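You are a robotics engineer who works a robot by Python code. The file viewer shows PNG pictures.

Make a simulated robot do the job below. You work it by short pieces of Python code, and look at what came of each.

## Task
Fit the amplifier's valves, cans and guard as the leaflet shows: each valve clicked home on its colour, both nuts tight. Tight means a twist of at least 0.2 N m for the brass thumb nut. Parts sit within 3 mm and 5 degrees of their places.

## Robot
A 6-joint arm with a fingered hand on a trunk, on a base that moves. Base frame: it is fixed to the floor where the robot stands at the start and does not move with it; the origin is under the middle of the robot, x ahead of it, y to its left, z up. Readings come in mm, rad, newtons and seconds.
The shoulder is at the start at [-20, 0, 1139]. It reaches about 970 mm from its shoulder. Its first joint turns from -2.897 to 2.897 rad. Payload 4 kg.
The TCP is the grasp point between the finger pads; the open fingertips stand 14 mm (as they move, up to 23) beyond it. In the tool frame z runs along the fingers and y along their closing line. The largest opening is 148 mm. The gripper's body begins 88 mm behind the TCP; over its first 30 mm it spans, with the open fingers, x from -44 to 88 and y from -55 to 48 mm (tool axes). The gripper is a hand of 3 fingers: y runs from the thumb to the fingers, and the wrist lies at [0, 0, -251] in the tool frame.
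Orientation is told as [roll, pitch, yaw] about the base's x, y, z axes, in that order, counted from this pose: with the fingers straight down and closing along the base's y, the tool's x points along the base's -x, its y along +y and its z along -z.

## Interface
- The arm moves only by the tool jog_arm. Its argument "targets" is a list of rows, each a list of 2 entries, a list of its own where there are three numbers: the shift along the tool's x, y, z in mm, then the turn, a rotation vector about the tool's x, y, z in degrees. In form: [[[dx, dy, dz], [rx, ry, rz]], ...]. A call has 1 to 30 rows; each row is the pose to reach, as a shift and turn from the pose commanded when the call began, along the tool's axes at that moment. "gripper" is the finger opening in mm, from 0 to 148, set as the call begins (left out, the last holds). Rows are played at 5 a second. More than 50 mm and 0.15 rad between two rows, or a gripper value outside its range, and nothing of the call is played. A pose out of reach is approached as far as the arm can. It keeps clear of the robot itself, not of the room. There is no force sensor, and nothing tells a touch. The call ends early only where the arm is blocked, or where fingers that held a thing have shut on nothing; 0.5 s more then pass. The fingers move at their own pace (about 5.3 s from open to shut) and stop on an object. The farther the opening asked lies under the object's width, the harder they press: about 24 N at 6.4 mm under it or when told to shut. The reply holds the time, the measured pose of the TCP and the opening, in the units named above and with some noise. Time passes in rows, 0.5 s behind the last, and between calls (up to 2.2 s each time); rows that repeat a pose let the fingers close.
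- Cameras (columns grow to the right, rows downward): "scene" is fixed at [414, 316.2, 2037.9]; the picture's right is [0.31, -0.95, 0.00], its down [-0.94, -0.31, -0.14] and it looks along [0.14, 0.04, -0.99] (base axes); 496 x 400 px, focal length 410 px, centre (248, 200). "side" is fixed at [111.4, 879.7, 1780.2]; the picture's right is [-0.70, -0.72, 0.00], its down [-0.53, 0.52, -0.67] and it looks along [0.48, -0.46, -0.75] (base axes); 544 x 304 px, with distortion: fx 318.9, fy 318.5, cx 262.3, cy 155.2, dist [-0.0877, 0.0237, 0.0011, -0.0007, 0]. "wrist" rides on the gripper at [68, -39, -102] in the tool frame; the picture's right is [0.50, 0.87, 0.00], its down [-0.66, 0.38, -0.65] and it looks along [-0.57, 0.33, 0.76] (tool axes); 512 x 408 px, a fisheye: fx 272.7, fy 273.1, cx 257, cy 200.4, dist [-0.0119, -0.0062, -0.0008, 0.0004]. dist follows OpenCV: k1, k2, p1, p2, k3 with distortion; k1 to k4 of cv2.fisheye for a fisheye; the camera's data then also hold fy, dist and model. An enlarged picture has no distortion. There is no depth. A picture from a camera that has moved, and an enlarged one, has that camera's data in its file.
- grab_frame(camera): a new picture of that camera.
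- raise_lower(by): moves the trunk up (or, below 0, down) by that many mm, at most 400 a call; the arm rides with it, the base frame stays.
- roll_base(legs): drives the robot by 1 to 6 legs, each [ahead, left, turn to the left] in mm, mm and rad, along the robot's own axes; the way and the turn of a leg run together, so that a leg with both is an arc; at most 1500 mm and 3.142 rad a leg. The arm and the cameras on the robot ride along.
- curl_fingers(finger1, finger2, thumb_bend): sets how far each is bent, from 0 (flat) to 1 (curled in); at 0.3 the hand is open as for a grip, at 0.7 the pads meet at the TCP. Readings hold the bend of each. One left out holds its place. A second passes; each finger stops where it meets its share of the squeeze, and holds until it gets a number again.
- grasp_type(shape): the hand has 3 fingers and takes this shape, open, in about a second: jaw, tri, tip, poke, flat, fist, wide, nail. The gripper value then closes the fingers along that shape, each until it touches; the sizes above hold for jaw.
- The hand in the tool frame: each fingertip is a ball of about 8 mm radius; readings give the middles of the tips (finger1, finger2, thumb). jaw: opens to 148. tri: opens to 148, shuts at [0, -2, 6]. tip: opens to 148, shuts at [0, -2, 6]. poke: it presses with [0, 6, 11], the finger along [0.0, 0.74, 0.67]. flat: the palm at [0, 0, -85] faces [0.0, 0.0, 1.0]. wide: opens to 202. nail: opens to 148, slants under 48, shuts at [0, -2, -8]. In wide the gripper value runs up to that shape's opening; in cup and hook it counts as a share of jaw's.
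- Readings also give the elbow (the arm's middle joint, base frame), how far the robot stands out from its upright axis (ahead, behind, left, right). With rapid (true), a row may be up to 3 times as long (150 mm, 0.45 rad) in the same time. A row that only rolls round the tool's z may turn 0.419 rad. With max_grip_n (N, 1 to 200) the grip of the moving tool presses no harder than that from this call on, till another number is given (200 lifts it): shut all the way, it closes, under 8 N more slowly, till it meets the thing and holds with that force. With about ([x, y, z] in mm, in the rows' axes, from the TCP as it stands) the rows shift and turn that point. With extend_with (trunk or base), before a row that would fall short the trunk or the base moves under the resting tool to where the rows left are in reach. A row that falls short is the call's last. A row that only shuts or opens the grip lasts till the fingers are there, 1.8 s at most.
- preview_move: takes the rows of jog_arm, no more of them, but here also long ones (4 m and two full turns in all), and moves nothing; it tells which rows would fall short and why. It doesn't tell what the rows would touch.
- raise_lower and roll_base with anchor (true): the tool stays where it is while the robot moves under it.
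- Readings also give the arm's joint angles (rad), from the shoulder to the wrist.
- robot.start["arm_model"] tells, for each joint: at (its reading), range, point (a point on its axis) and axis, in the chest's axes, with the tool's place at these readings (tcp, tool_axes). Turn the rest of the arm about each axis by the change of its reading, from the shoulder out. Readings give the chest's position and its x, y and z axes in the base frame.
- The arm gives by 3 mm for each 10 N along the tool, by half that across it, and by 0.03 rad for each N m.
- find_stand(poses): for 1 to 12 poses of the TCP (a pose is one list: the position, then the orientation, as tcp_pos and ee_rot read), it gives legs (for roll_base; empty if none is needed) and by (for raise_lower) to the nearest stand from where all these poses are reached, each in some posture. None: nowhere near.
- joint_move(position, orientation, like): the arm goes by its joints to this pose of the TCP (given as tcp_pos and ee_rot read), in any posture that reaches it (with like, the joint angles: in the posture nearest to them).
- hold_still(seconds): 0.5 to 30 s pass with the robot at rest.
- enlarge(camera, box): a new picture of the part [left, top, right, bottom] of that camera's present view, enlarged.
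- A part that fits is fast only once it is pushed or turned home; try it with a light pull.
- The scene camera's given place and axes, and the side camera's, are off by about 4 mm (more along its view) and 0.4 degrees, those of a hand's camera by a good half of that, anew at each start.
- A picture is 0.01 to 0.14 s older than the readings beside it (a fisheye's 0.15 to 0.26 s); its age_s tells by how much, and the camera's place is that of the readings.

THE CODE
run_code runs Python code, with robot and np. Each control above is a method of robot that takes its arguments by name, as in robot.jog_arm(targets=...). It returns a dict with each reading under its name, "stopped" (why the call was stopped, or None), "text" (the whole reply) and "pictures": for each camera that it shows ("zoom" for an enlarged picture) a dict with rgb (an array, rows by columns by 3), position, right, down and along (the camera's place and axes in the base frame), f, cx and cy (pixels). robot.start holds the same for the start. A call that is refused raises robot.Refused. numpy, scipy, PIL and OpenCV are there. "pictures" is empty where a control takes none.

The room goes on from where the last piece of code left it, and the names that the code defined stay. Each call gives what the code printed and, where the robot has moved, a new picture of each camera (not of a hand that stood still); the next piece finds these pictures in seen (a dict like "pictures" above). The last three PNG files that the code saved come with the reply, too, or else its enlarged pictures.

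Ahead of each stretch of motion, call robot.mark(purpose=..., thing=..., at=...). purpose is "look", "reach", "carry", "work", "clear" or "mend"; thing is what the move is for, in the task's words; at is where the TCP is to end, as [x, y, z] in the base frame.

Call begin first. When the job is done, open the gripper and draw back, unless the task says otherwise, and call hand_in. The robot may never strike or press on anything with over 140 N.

Request:
begin()

```text
The code runs in /workdir/runs/start0.
time: 0.0
tcp_pos: [271.5, 324.0, 1189.0]
ee_rot: [0.002, 0.001, 0.001]
width: 147.9
shape: jaw
bend: [0.3, 0.3, 0.3]
fingertips: [[70.5, 40.7, 5.9], [-70.7, 40.8, 6.2], [0.2, -82.0, 5.7]]
joint angles: [-0.906, 0.075, 0.0, 1.716, -0.098, 1.279, -0.641]
elbow: [62.4, 50.9, 1503.1]
trunk travel left (down, up): [-287.0, 30.0]
robot x, y, heading: [-1.4, -3.3, -0.001]
stands out: [354.0, 268.0, 378.0, 260.0]
chest position: [-49.7, -0.0, 1142.5]
chest axes: [[0.993, 0.0, -0.1178], [0.0, 1.0, 0.0], [0.1178, 0.0, 0.993]]
at 0 s; pictures: scene, wrist, side
```

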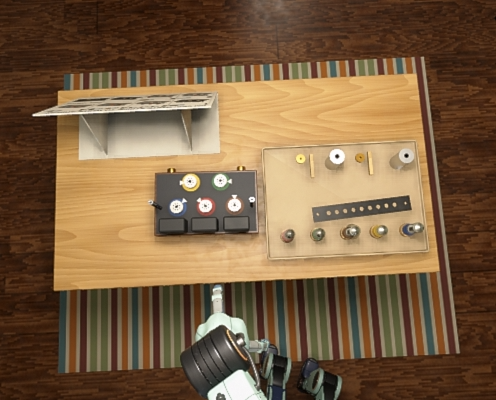

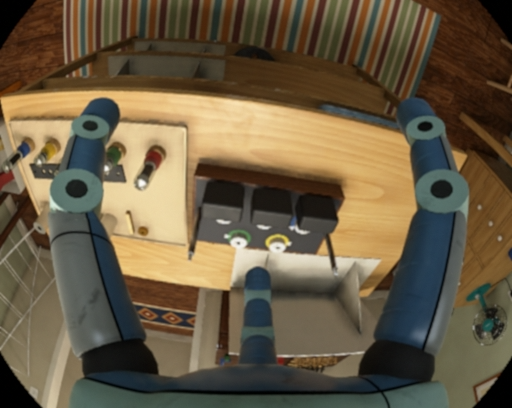

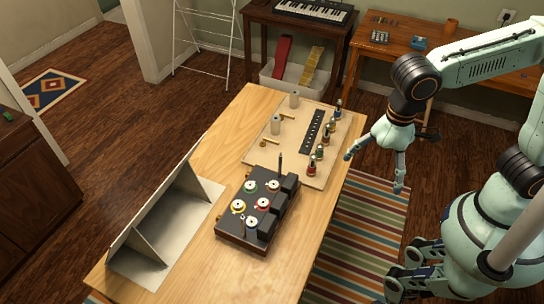

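```python
print(robot.start.keys())
print(robot.start['text'])
print(robot.start['arm_model'])
for k,v in robot.start['pictures'].items():
    print(k,{a:(b if a!='rgb' else b.shape) for a,b in v.items()})
r=robot.enlarge(camera='scene',box=[20,70,240,180])
print({a:(b if a!='rgb' else b.shape) for a,b in r['pictures']['zoom'].items()})
r=robot.enlarge(camera='scene',box=[140,150,270,250])
r=robot.enlarge(camera='scene',box=[255,130,440,270])
```

```text
dict_keys(['stopped', 'text', 'time', 'tcp_pos', 'ee_rot', 'width', 'shape', 'bend', 'fingertips', 'joint angles', 'elbow', 'trunk travel left (down, up)', 'robot x, y, heading', 'stands out', 'chest position', 'chest axes', 'pictures', 'arm_model'])
time: 0.0
tcp_pos: [271.5, 324.0, 1189.0]
ee_rot: [0.002, 0.001, 0.001]
width: 147.9
shape: jaw
bend: [0.3, 0.3, 0.3]
fingertips: [[70.5, 40.7, 5.9], [-70.7, 40.8, 6.2], [0.2, -82.0, 5.7]]
joint angles: [-0.906, 0.075, 0.0, 1.716, -0.098, 1.279, -0.641]
elbow: [62.4, 50.9, 1503.1]
trunk travel left (down, up): [-287.0, 30.0]
robot x, y, heading: [-1.4, -3.3, -0.001]
stands out: [354.0, 268.0, 378.0, 260.0]
chest position: [-49.7, -0.0, 1142.5]
chest axes: [[0.993, 0.0, -0.1178], [0.0, 1.0, 0.0], [0.1178, 0.0, 0.993]]
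{'at': [-0.90548, 0.07487, 0.0, 1.71496, -0.09704, 1.27985, -0.64071], 'range': [[-2.86234, 2.86234], [-1.46608, 2.05949], [0.0, 0.0], [0.03491, 2.56563], [-2.86234, 2.86234], [-2.00713, 2.00713], [-3.00197, 3.00197]], 'point': [[30.0, 0.0, -167.5], [30.0, 0.0, 0.0], [35.2, 6.6, 112.0], [70.7, 51.9, 370.5], [142.4, 143.3, 383.6], [284.1, 323.8, 332.5], [292.3, 323.8, 263.0]], 'axis': [[0.0, 0.0, -1.0], [-0.7867, 0.6173, 0.0], [0.0, 0.0, 0.0], [-0.7867, 0.6173, 0.0], [0.6025, 0.7679, -0.2173], [-0.796, 0.5978, -0.0946], [0.118, 0.0, -0.993]], 'slides': [False, False, False, False, False, False, False], 'tcp': [313.6, 323.8, 83.6], 'tool_axes': [[-0.993, 0.0, -0.118], [0.0, 1.0, 0.0], [0.118, 0.0, -0.993]]}
scene {'position': array([ 414. ,  316.2, 2037.9]), 'right': array([ 0.3084, -0.9513,  0.    ]), 'down': array([-0.9412, -0.3051, -0.1449]), 'along': array([ 0.1378,  0.0447, -0.9894]), 'f': 409.6, 'cx': 248.0, 'cy': 200.0, 'age_s': 0.069, 'rgb': (400, 496, 3)}
wrist {'position': array([ 202.3,  283.6, 1290.7]), 'right': array([-4.991e-01,  8.665e-01, -6.000e-04]), 'down': array([0.6554, 0.3779, 0.6539]), 'along': array([ 0.5669,  0.3259, -0.7566]), 'f': 272.7, 'cx': 257.0, 'cy': 200.4, 'fy': 273.1, 'dist': array([-0.0119, -0.0062, -0.0008,  0.0004]), 'model': 'fisheye', 'age_s': 0.2, 'rgb': (408, 512, 3)}
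side {'position': array([ 111.4,  879.7, 1780.2]), 'right': array([-0.6986, -0.7155,  0.    ]), 'down': array([-0.5341,  0.5215, -0.6654]), 'along': array([ 0.4761, -0.4649, -0.7465]), 'f': 318.9, 'cx': 262.3, 'cy': 155.2, 'fy': 318.5, 'dist': array([-0.0877,  0.0237,  0.0011, -0.0007,  0.    ]), 'model': 'radial', 'age_s': 0.105, 'rgb': (304, 544, 3)}
{'position': array([ 414. ,  316.2, 2037.9]), 'right': array([ 0.3084, -0.9513,  0.    ]), 'down': array([-0.9412, -0.3051, -0.1449]), 'along': array([ 0.1378,  0.0447, -0.9894]), 'f': 923.5, 'cx': 514.0, 'cy': 369.1, 'age_s': 0.069, 'rgb': (400, 496, 3)}
at 0 s; pictures: 002_zoom.png, 003_zoom.png, 004_zoom.png
```

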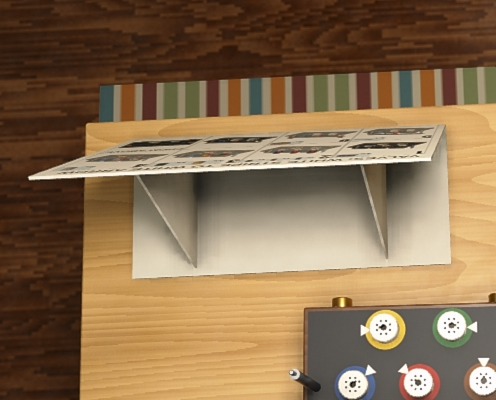

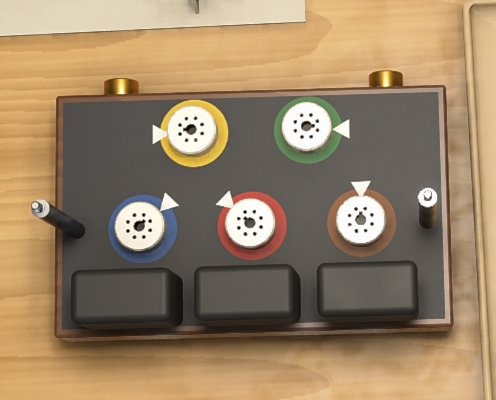

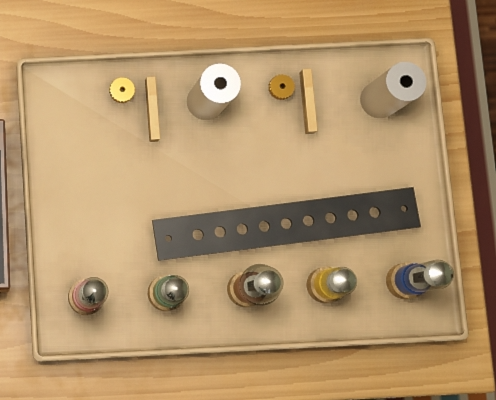

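```python
import cv2
from PIL import Image
def zoom(cam,box):
    return robot.enlarge(camera=cam,box=[float(b) for b in box])['pictures']['zoom']
def mosaic(cam,box,S=6,n=1):
    # mosaic at scale S in pixel coords of an undistorted cam
    base=robot.start['pictures'][cam]
    W,H=base['rgb'].shape[1],base['rgb'].shape[0]
    w,h=W/S,H/S
    l,t,r,b=box
    OW,OH=int((r-l)*S),int((b-t)*S)
    acc=np.zeros((OH,OW,3));cnt=np.zeros((OH,OW,1))
    nx=max(1,int(np.ceil((r-l)/(w-4))));ny=max(1,int(np.ceil((b-t)/(h-4))))
    F=base['f']*S; CX=(base['cx']-l)*S; CY=(base['cy']-t)*S
    for x in (np.linspace(l,r-w,nx) if nx>1 else [(l+r-w)/2]):
        for y in (np.linspace(t,b-h,ny) if ny>1 else [(t+b-h)/2]):
          for k in range(n):
            z=zoom(cam,[x,y,x+w,y+h])
            s=F/z['f']
            M=np.array([[s,0,CX-s*z['cx']],[0,s,CY-s*z['cy']]])
            im=cv2.warpAffine(z['rgb'].astype(np.float32),M,(OW,OH),flags=cv2.INTER_CUBIC)
            m=cv2.warpAffine(np.ones(z['rgb'].shape[:2],np.float32),M,(OW,OH))
            m=cv2.erode((m>0.999).astype(np.uint8),np.ones((5,5)))[...,None]
            acc+=im*m;cnt+=m
    out=dict(base);out.update(rgb=np.clip(acc/np.maximum(cnt,1),0,255).astype(np.uint8),f=F,cx=CX,cy=CY)
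    return out
lf=mosaic('scene',[25,70,230,136],n=3)
Image.fromarray(lf['rgb']).save('lf.png')
print(lf['rgb'].shape)
```

```text
(396, 1230, 3)
at 0 s; pictures: lf.png
```

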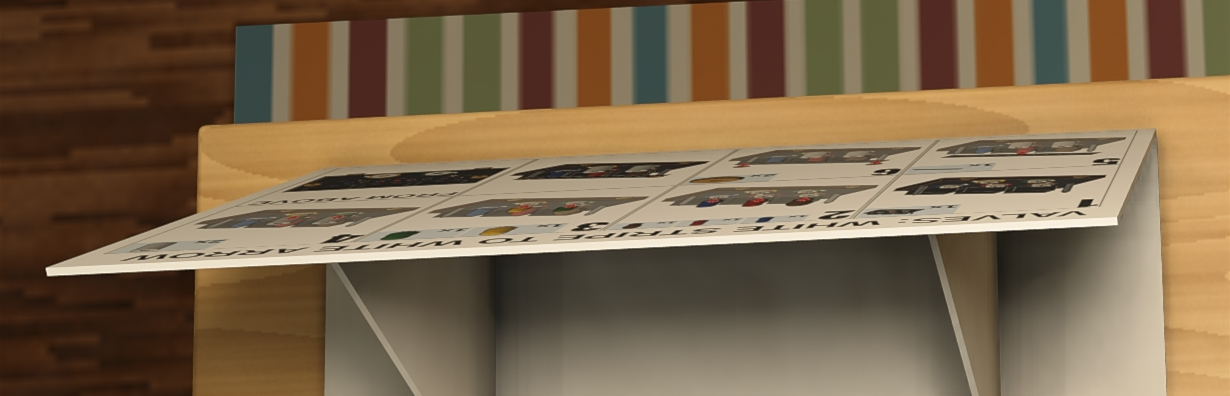

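```python
lf=mosaic('scene',[25,85,230,125],S=8,n=4)
k=8/6
def cv(p): return [p[0]*k,(p[1]-90)*k]
src=np.float32([cv([1118,217]),cv([46,267]),cv([293,168]),cv([1157,128])])
dst=np.float32([[0,0],[1600,0],[1600,900],[0,900]])+20
Hm=cv2.getPerspectiveTransform(src,dst)
im=cv2.warpPerspective(lf['rgb'],Hm,(1640,940),flags=cv2.INTER_CUBIC)
Image.fromarray(im).save('lf.png')
```

```text
at 0 s; pictures: lf.png
```

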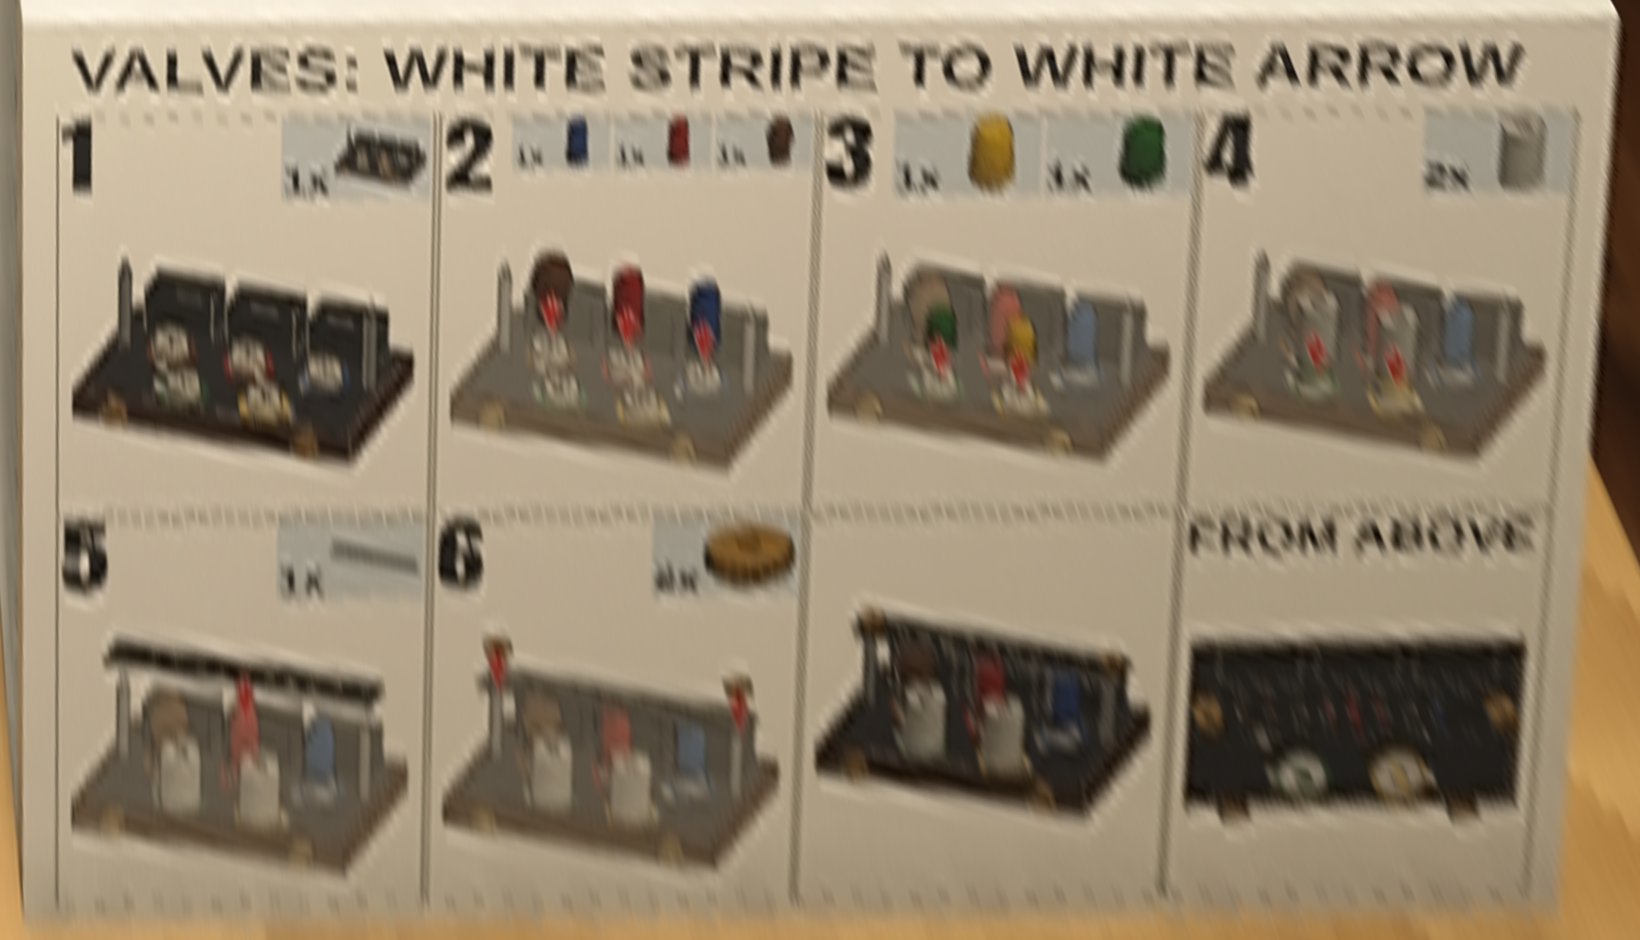

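```python
A=mosaic('scene',[140,155,270,245],S=8,n=2)
T=mosaic('scene',[270,135,435,250],S=8,n=2)
Image.fromarray(A['rgb']).save('A.png');Image.fromarray(T['rgb']).save('T.png')
```

```text
at 0 s; pictures: A.png, T.png
```

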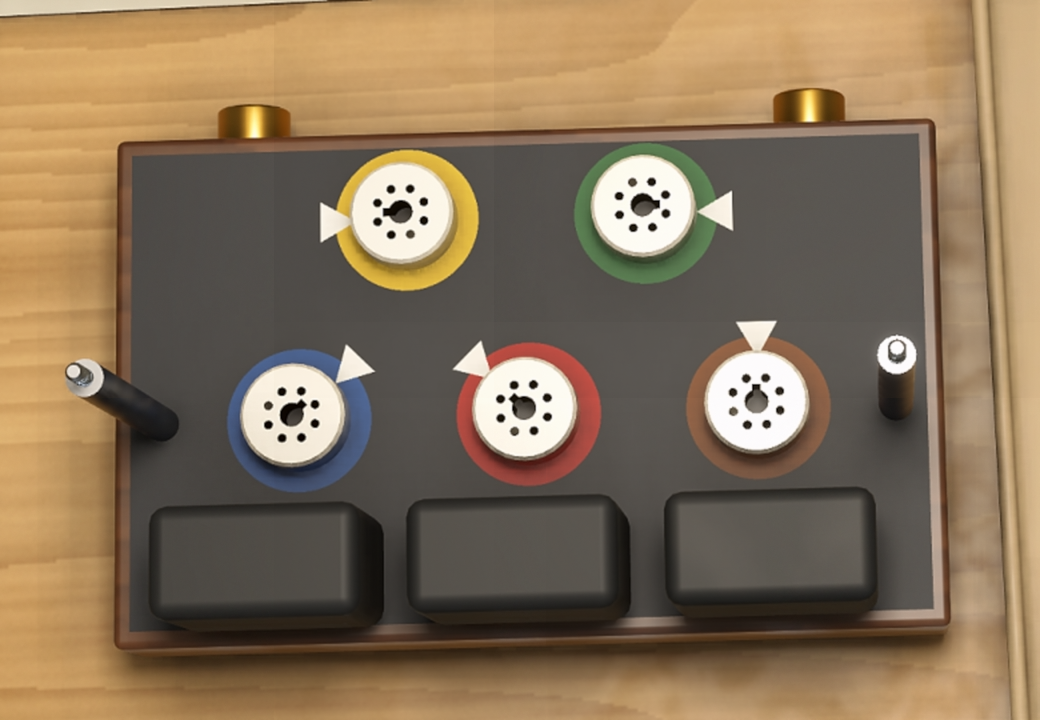

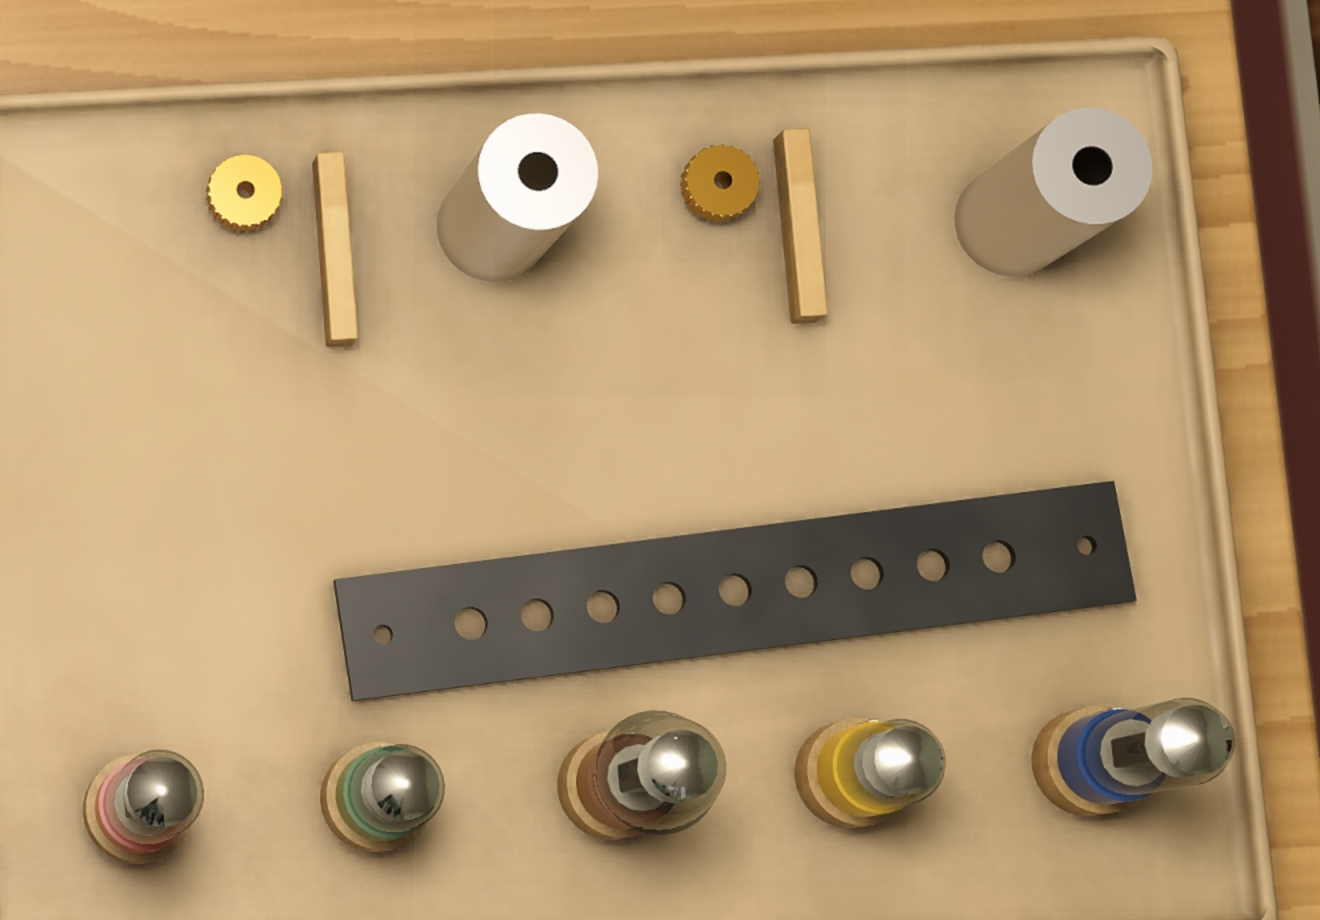

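```python
def info(z): return {a:(b if a!='rgb' else b.shape) for a,b in z.items()}
def save(z,name,s=2):
    im=z['rgb'] if isinstance(z,dict) else z
    Image.fromarray(cv2.resize(im,None,fx=s,fy=s,interpolation=cv2.INTER_CUBIC)).save(name)
z1=zoom('side',[275,130,365,181]);print(info(z1));save(z1,'a.png',3)
z2=zoom('side',[275,92,365,143]);print(info(z2));save(z2,'b.png',3)
z3=zoom('side',[200,145,320,255]);print(info(z3));save(z3,'c.png',3)
```

```text
{'position': array([ 111.4,  879.7, 1780.2]), 'right': array([-0.6986, -0.7155,  0.    ]), 'down': array([-0.5341,  0.5215, -0.6654]), 'along': array([ 0.4761, -0.4649, -0.7465]), 'f': 1896.7, 'cx': -74.5, 'cy': 151.9, 'age_s': 0.105, 'rgb': (307, 544, 3)}
{'position': array([ 111.4,  879.7, 1780.2]), 'right': array([-0.6986, -0.7155,  0.    ]), 'down': array([-0.5341,  0.5215, -0.6654]), 'along': array([ 0.4761, -0.4649, -0.7465]), 'f': 1883.5, 'cx': -73.1, 'cy': 379.1, 'age_s': 0.105, 'rgb': (307, 544, 3)}
{'position': array([ 111.4,  879.7, 1780.2]), 'right': array([-0.6986, -0.7155,  0.    ]), 'down': array([-0.5341,  0.5215, -0.6654]), 'along': array([ 0.4761, -0.4649, -0.7465]), 'f': 880.6, 'cx': 278.2, 'cy': 28.3, 'age_s': 0.105, 'rgb': (307, 544, 3)}
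at 0 s; pictures: a.png, b.png, c.png
```

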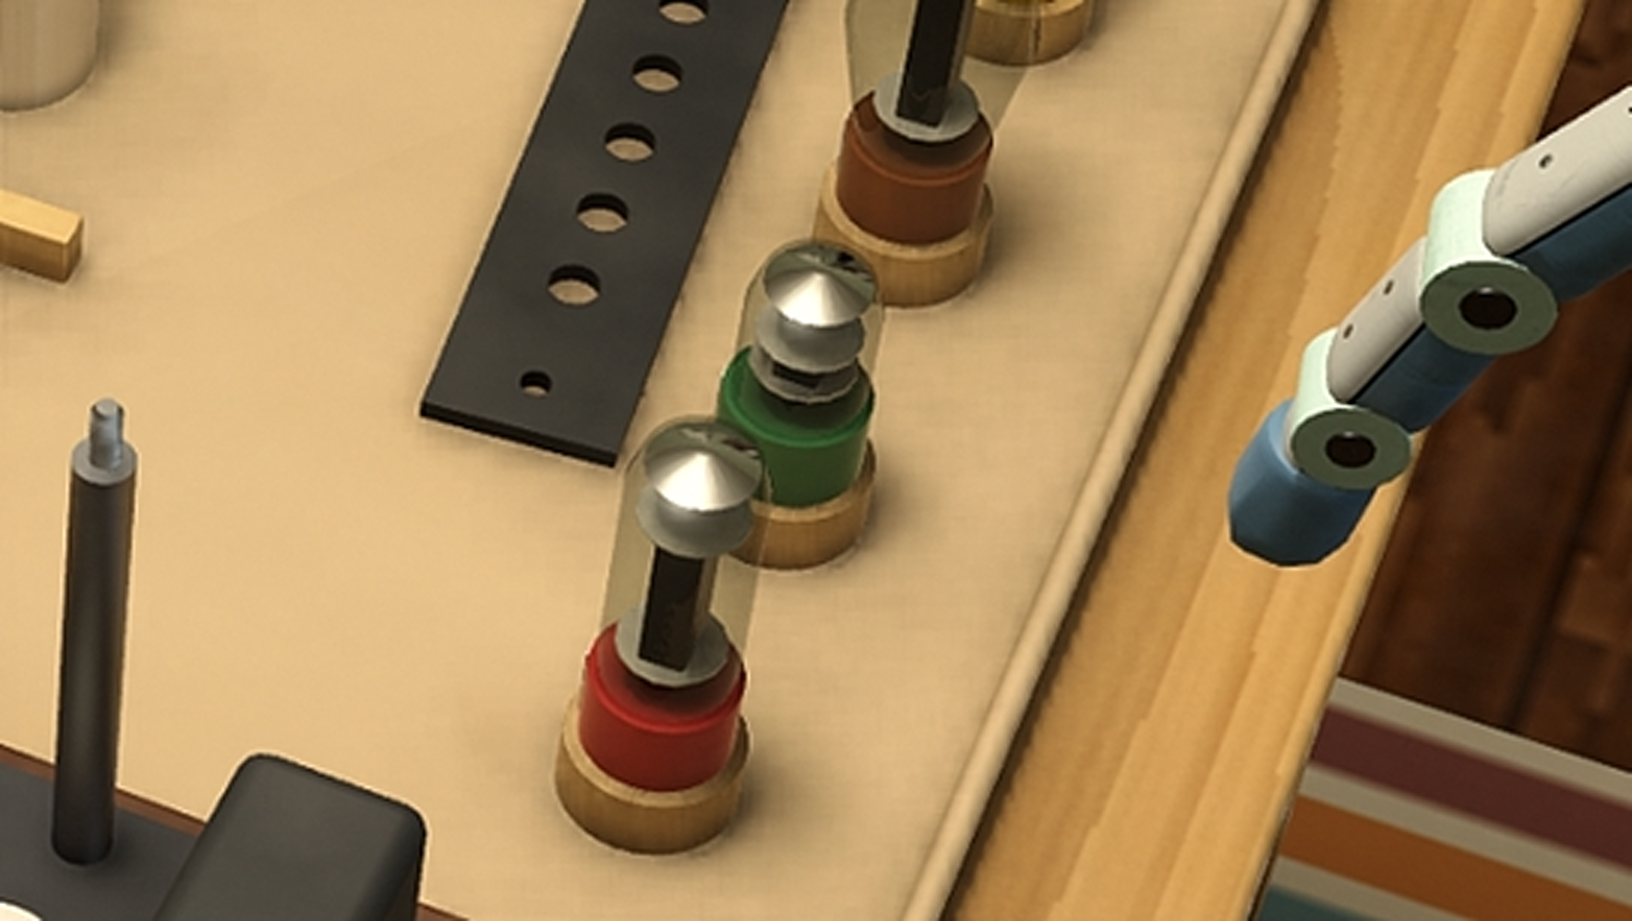

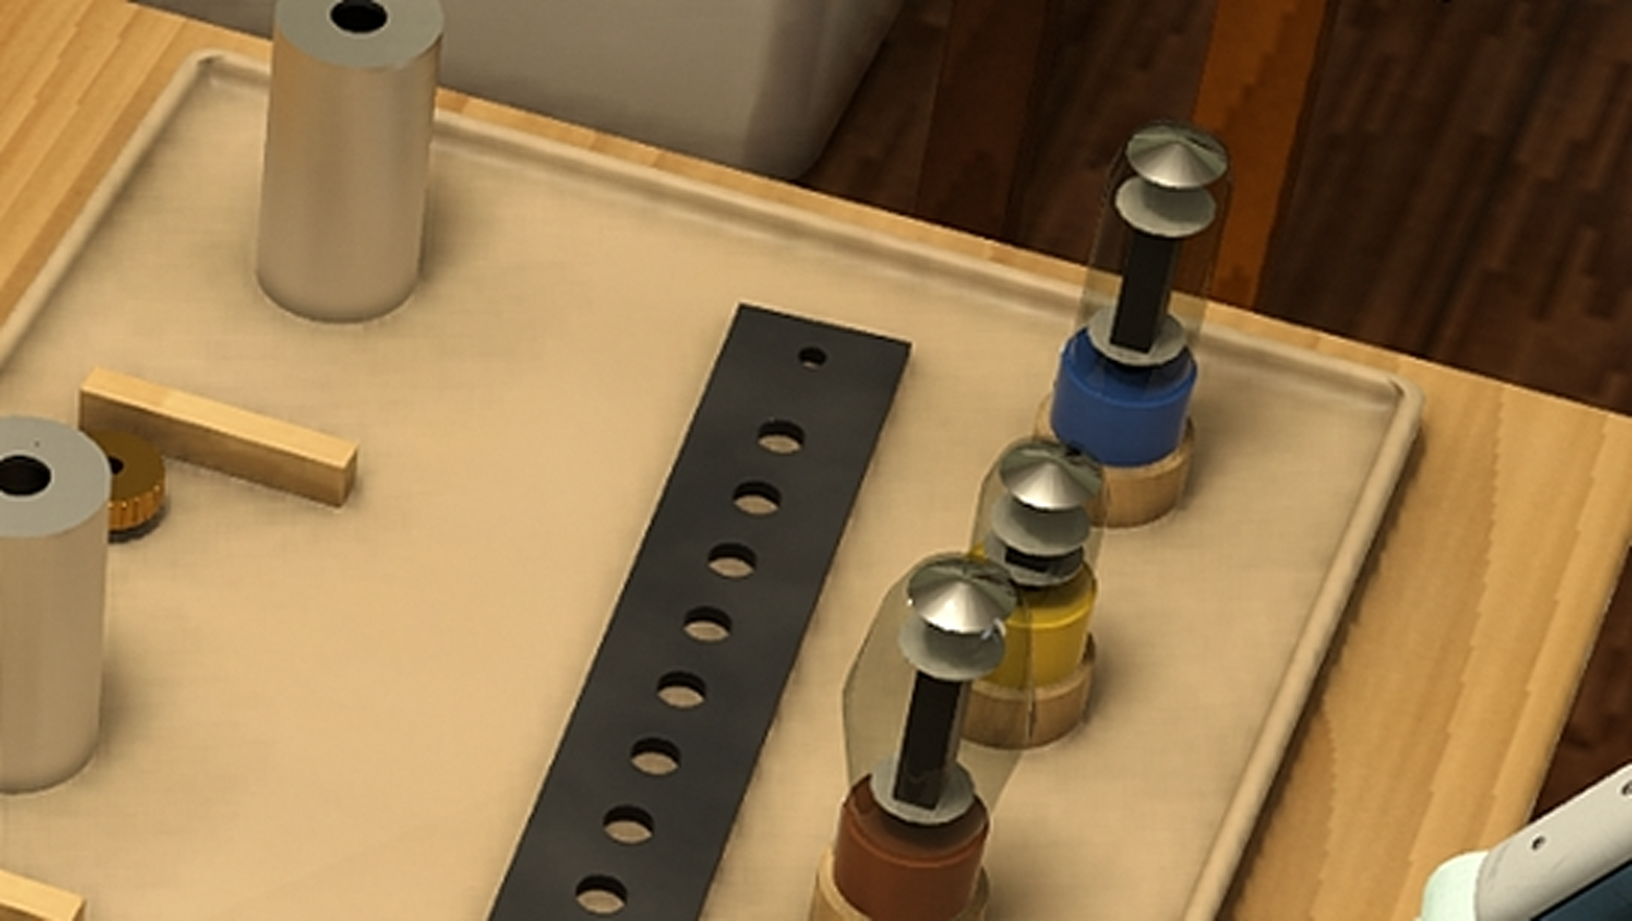

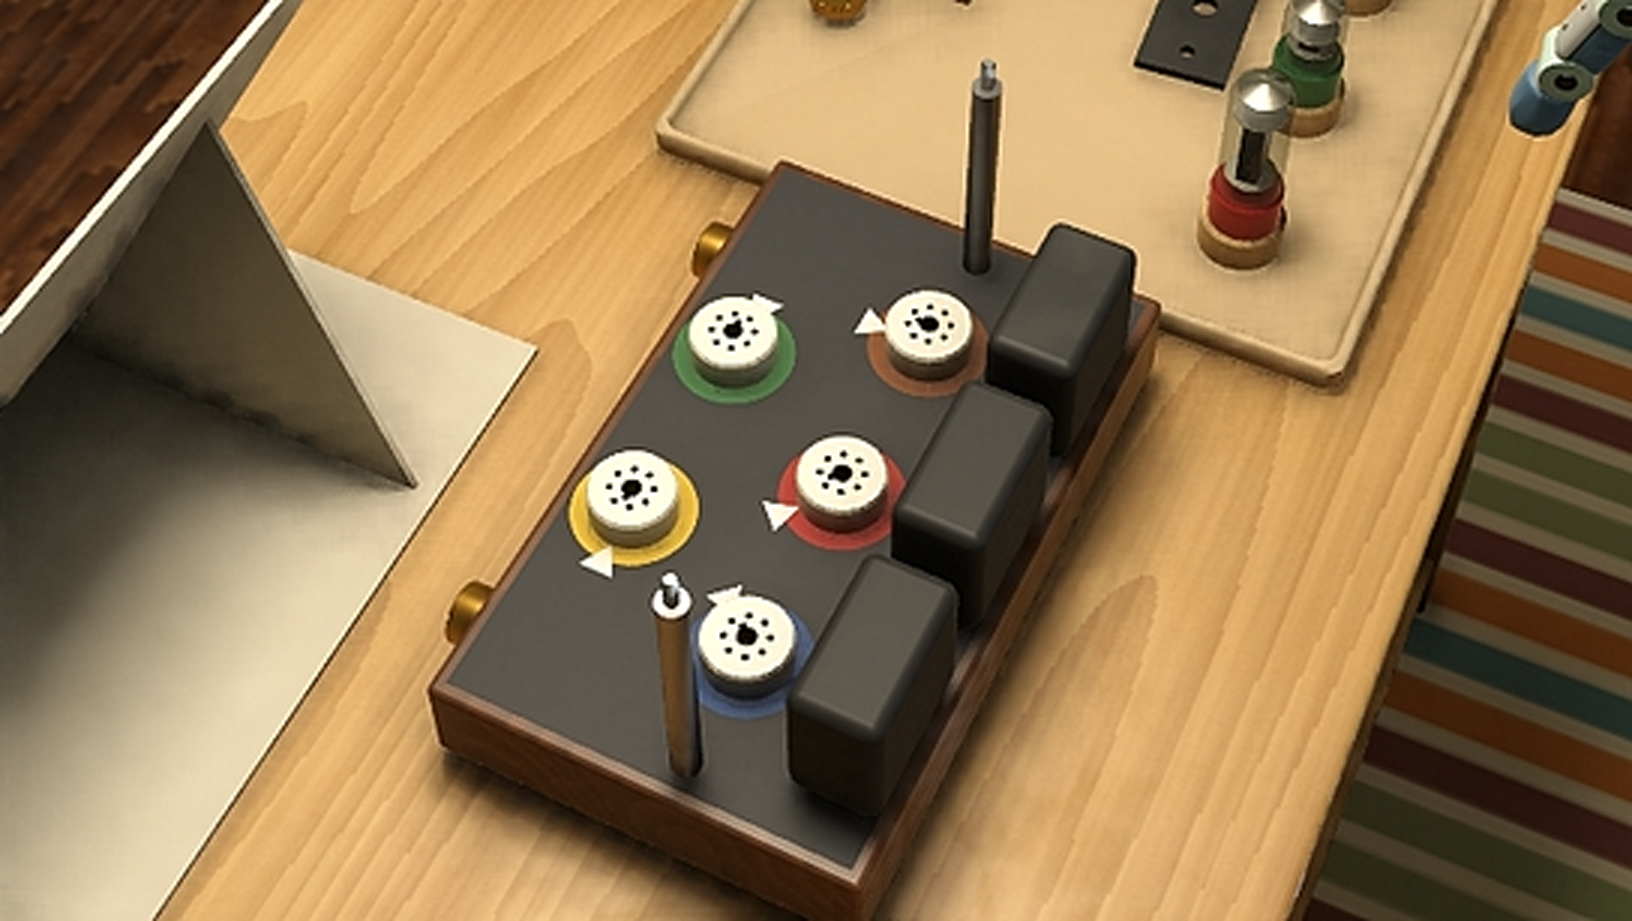

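```python
w1=zoom('wrist',[95,130,180,198]);print(info(w1));save(w1,'a.png',2)
w2=zoom('wrist',[0,120,85,188]);print(info(w2));save(w2,'b.png',2)
w3=zoom('wrist',[180,150,350,286]);print(info(w3));save(w3,'c.png',2)
```

```text
{'position': array([ 202.3,  283.6, 1290.7]), 'right': array([-4.991e-01,  8.665e-01, -6.000e-04]), 'down': array([0.6554, 0.3779, 0.6539]), 'along': array([ 0.5669,  0.3259, -0.7566]), 'f': 1251.5, 'cx': 875.1, 'cy': 451.7, 'age_s': 0.2, 'rgb': (512, 512, 3)}
{'position': array([ 202.3,  283.6, 1290.7]), 'right': array([-4.991e-01,  8.665e-01, -6.000e-04]), 'down': array([0.6554, 0.3779, 0.6539]), 'along': array([ 0.5669,  0.3259, -0.7566]), 'f': 664.6, 'cx': 1001.3, 'cy': 429.9, 'age_s': 0.2, 'rgb': (512, 512, 3)}
{'position': array([ 202.3,  283.6, 1290.7]), 'right': array([-4.991e-01,  8.665e-01, -6.000e-04]), 'down': array([0.6554, 0.3779, 0.6539]), 'along': array([ 0.5669,  0.3259, -0.7566]), 'f': 764.3, 'cx': 229.8, 'cy': 200.6, 'age_s': 0.2, 'rgb': (512, 512, 3)}
at 0 s; pictures: a.png, b.png, c.png
```

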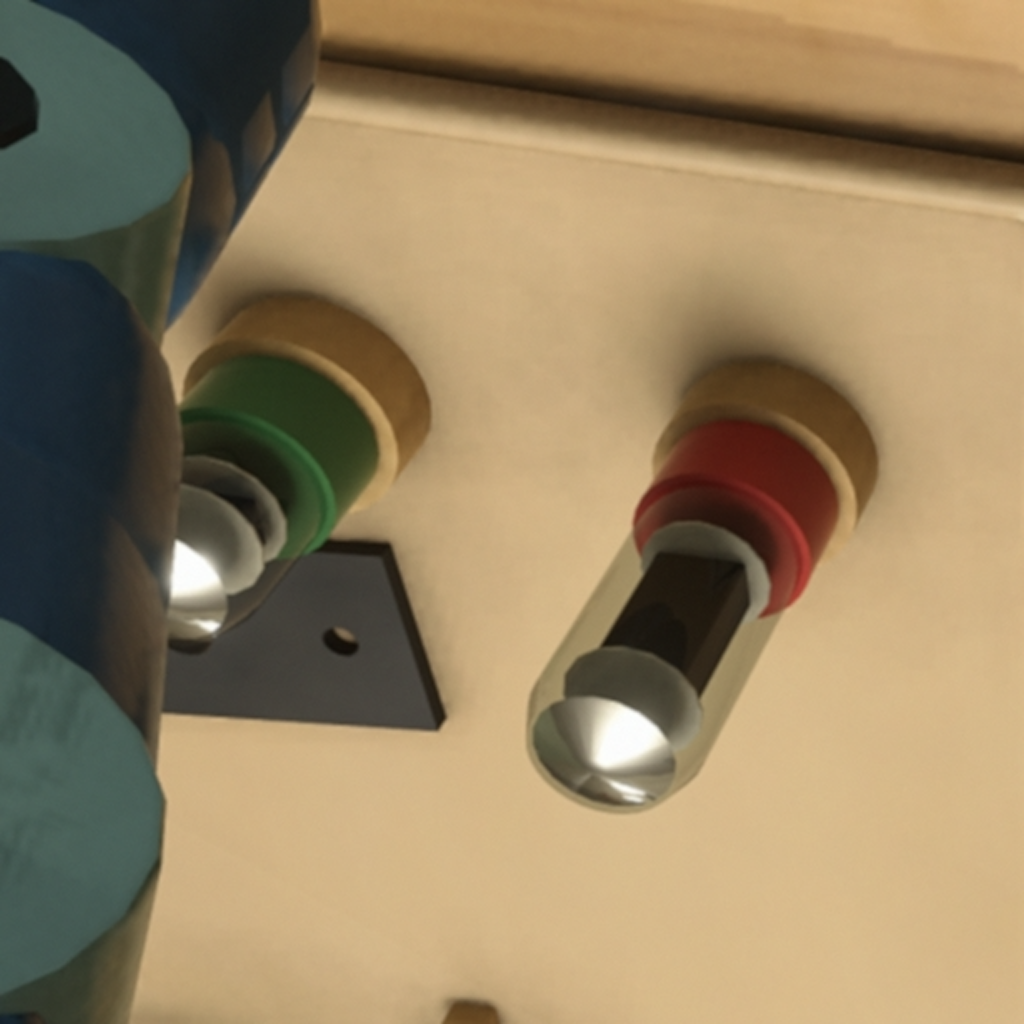

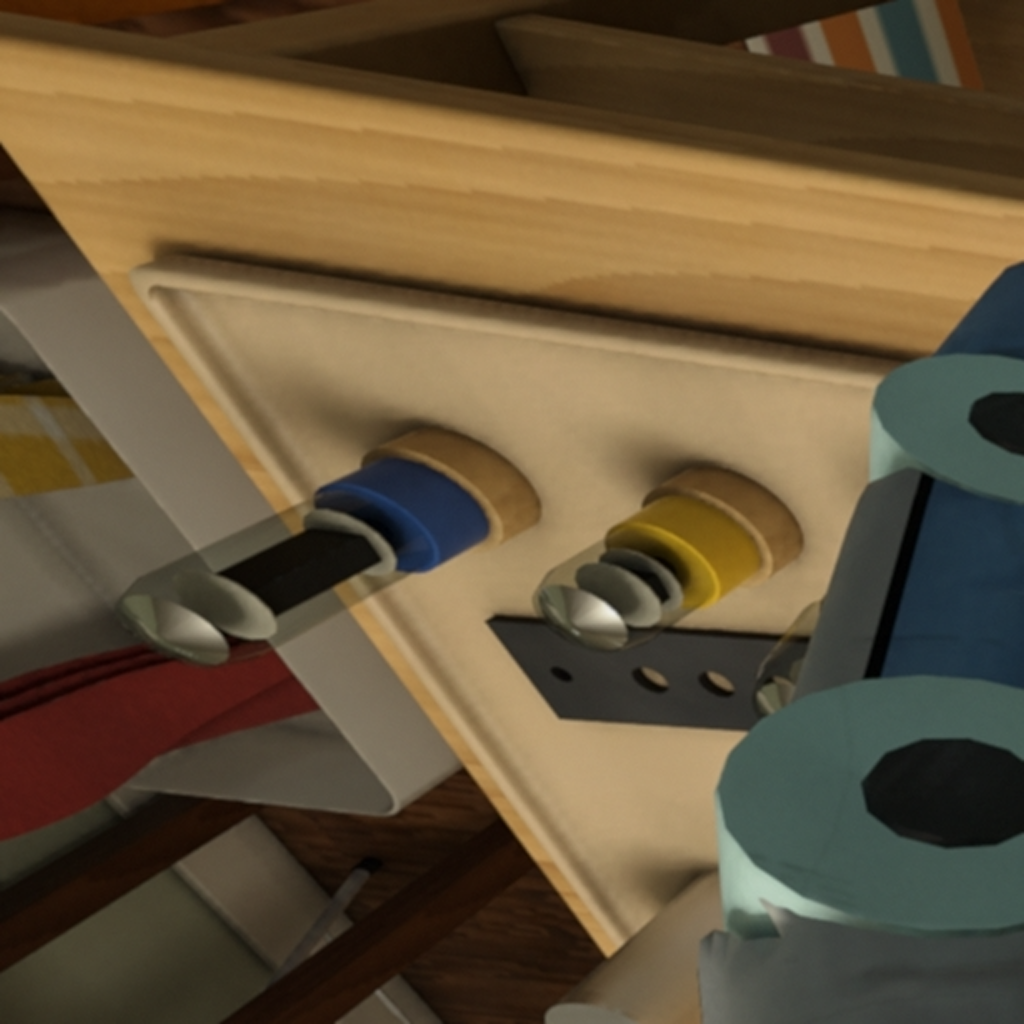

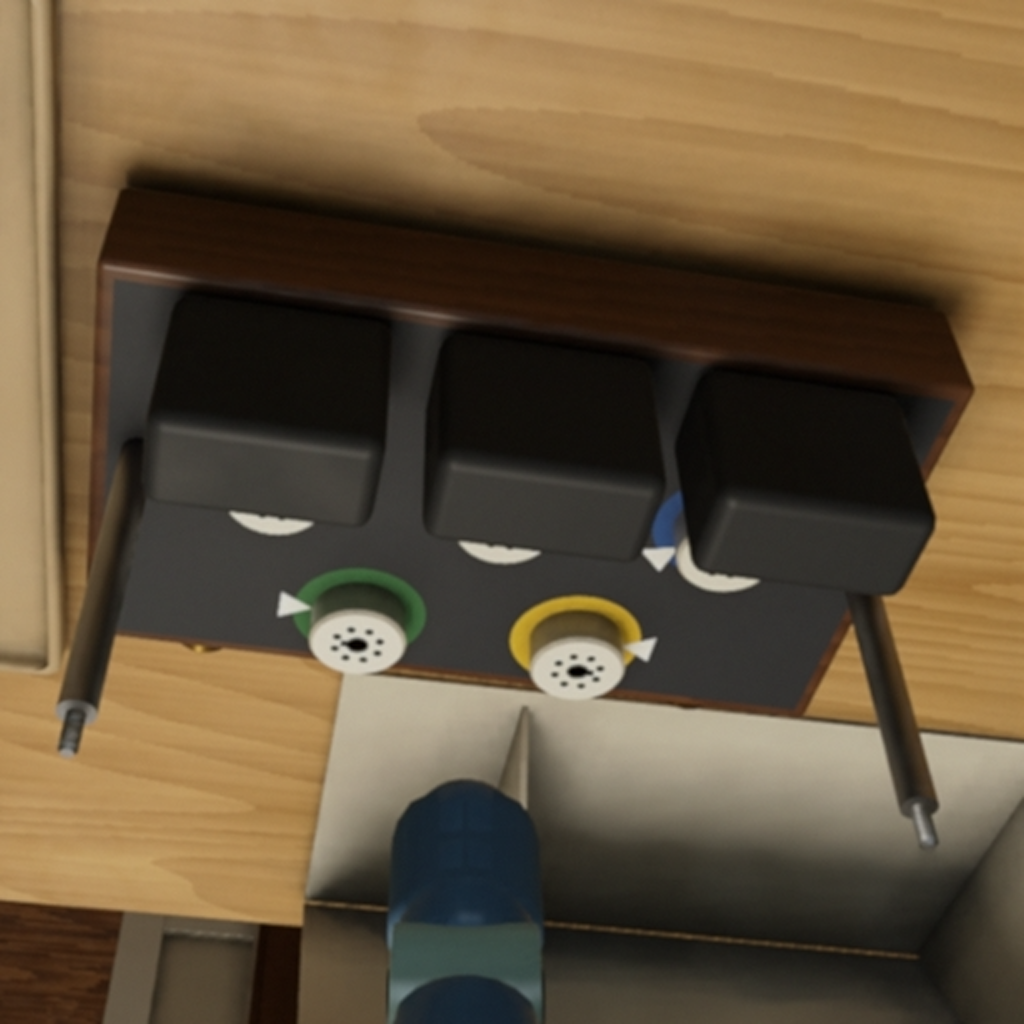

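```python
from scipy.spatial.transform import Rotation as Rot
from scipy.optimize import least_squares
np.set_printoptions(precision=3,suppress=True,linewidth=150)
def camR(z):
    M=np.array([z['right'],z['down'],z['along']],float).T
    U,_,Vt=np.linalg.svd(M);return U@Vt
def ray(z,uv,s=1):
    u=(uv[0]+.5)/s-.5;v=(uv[1]+.5)/s-.5
    d=camR(z)@np.array([(u-z['cx'])/z['f'],(v-z['cy'])/z['f'],1]);return np.array(z['position'],float),d/np.linalg.norm(d)
def tri(rays):
    Am=np.zeros((3,3));b=np.zeros(3)
    for o,d in rays:
        P=np.eye(3)-np.outer(d,d);Am+=P;b+=P@o
    p=np.linalg.solve(Am,b)
    return p,[round(float(np.linalg.norm(np.cross(p-o,d))),1) for o,d in rays]
F0={
's_yellow':[(A,(401,211),1),(z3,(632,488),3),(w3,(577,671),2)],
's_green':[(A,(642,205),1),(z3,(733,330),3),(w3,(357,645),2)],
's_blue':[(A,(291,414),1),(z3,(746,635),3)],
's_red':[(A,(524,408),1),(z3,(842,473),3)],
's_brown':[(A,(756,402),1),(z3,(929,324),3)],
'postR':[(A,(897,348),1),(z1,(106,408),3),(w3,(68,750),2)],
'postL':[(A,(73,373),1),(z3,(670,580),3),(w3,(929,843),2)],
'shR':[(A,(897,354),1),(z1,(104,460),3),(w3,(77,712),2)],
'shL':[(A,(85,378),1),(z3,(671,602),3),(w3,(919,806),2)],
'gc1':[(T,(336,579),1),(z1,(421,404),3),(w1,(437,729),2)],
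'gc2':[(T,(354,700),1),(z1,(615,455),3),(w1,(383,557),2)],
'gc3':[(T,(1114,481),1),(z2,(741,304),3),(w2,(559,717),2)],
'gc4':[(T,(1136,601),1),(z2,(911,343),3),(w2,(487,622),2)],
'can2':[(T,(1092,165),1),(z2,(359,15),3)],
'can1':[(T,(538,171),1),(z2,(20,474),3)],
'v_red':[(T,(160,790),1),(z1,(704,452),3),(w1,(597,768),2)],
'v_green':[(T,(405,783),1),(z1,(820,272),3)],
'v_brown':[(T,(678,765),1),(z2,(962,582),3)],
'v_yellow':[(T,(906,760),1),(z2,(1051,462),3),(w2,(575,617),2)],
'v_blue':[(T,(1197,738),1),(z2,(1178,145),3),(w2,(163,628),2)],
}
for k,v in F0.items(): print(k,*tri([ray(*a) for a in v]))
for i in range(4):
    r=robot.grab_frame(camera='wrist');print(r.keys(), r.get('tcp_pos'),r['pictures']['wrist']['position'],r['pictures']['wrist']['along'])
print(r['text'])
```

```text
s_yellow [568.578 541.662 922.063] [6.4, 4.0, 4.7]
s_green [596.417 463.145 922.252] [6.7, 3.8, 5.0]
s_blue [493.141 551.653 908.351] [1.5, 1.5]
s_red [520.096 475.374 906.928] [1.3, 1.3]
s_brown [546.985 399.179 906.794] [1.3, 1.3]
postR [ 560.049  359.546 1030.505] [6.5, 3.3, 5.2]
postL [ 474.388  598.873 1031.044] [4.8, 3.4, 3.3]
shR [ 560.04   359.553 1017.095] [6.6, 3.7, 5.4]
shL [ 474.718  598.967 1017.608] [5.3, 3.7, 3.7]
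gc1 [613.87  194.737 863.888] [8.0, 4.6, 7.6]
gc2 [574.349 176.331 864.11 ] [8.3, 4.4, 8.0]
gc3 [736.735 -64.613 860.456] [7.7, 5.2, 8.9]
gc4 [697.169 -82.814 860.892] [8.1, 5.2, 9.5]
can2 [825.295 -16.576 922.193] [0.2, 0.2]
can1 [762.978 167.718 925.142] [0.3, 0.3]
v_red [512.442 239.478 963.571] [6.9, 3.9, 6.4]
v_green [545.426 150.454 918.069] [0.7, 0.7]
v_brown [574.951  71.708 954.062] [0.9, 0.9]
v_yellow [604.553  -1.054 928.423] [6.3, 3.3, 7.2]
v_blue [636.314 -82.682 956.307] [6.0, 4.1, 7.4]
dict_keys(['stopped', 'text', 'taken', 'pictures']) None [ 202.3  283.6 1290.7] [ 0.567  0.326 -0.757]
dict_keys(['stopped', 'text', 'taken', 'pictures']) None [ 202.3  283.6 1290.7] [ 0.567  0.326 -0.757]
dict_keys(['stopped', 'text', 'taken', 'pictures']) None [ 202.3  283.6 1290.7] [ 0.567  0.326 -0.757]
dict_keys(['stopped', 'text', 'taken', 'pictures']) None [ 202.3  283.6 1290.7] [ 0.567  0.326 -0.757]
taken
at 0 s; pictures: none, as the robot has not moved
```

```python
z4=zoom('side',[300,100,544,304]);save(z4,'a.png',3)
z5=zoom('scene',[170,250,370,400]);save(z5,'b.png',2)
w4=zoom('wrist',[60,0,440,160]);save(w4,'c.png',2)
for z in (z4,z5,w4): print(z['f'],z['cx'],z['cy'])
P=[[474,599,1040,0,0,0],[569,542,980,0,0,0],[825,-17,900,0,0,0],[636,-83,920,0,0,0],[512,240,920,0,0,0],[790,90,870,0,0,0],[474,599,1090,0,0,0]]
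print(robot.find_stand(poses=P))
```

```text
447.2 113.3 83.1
1015.8 193.4 -96.0
221.5 271.9 410.5
{'stopped': None, 'text': 'legs: None\nby: None', 'legs': None, 'by': None, 'pictures': {}}
at 0 s; pictures: scene, wrist, side, a.png, b.png, c.png
```

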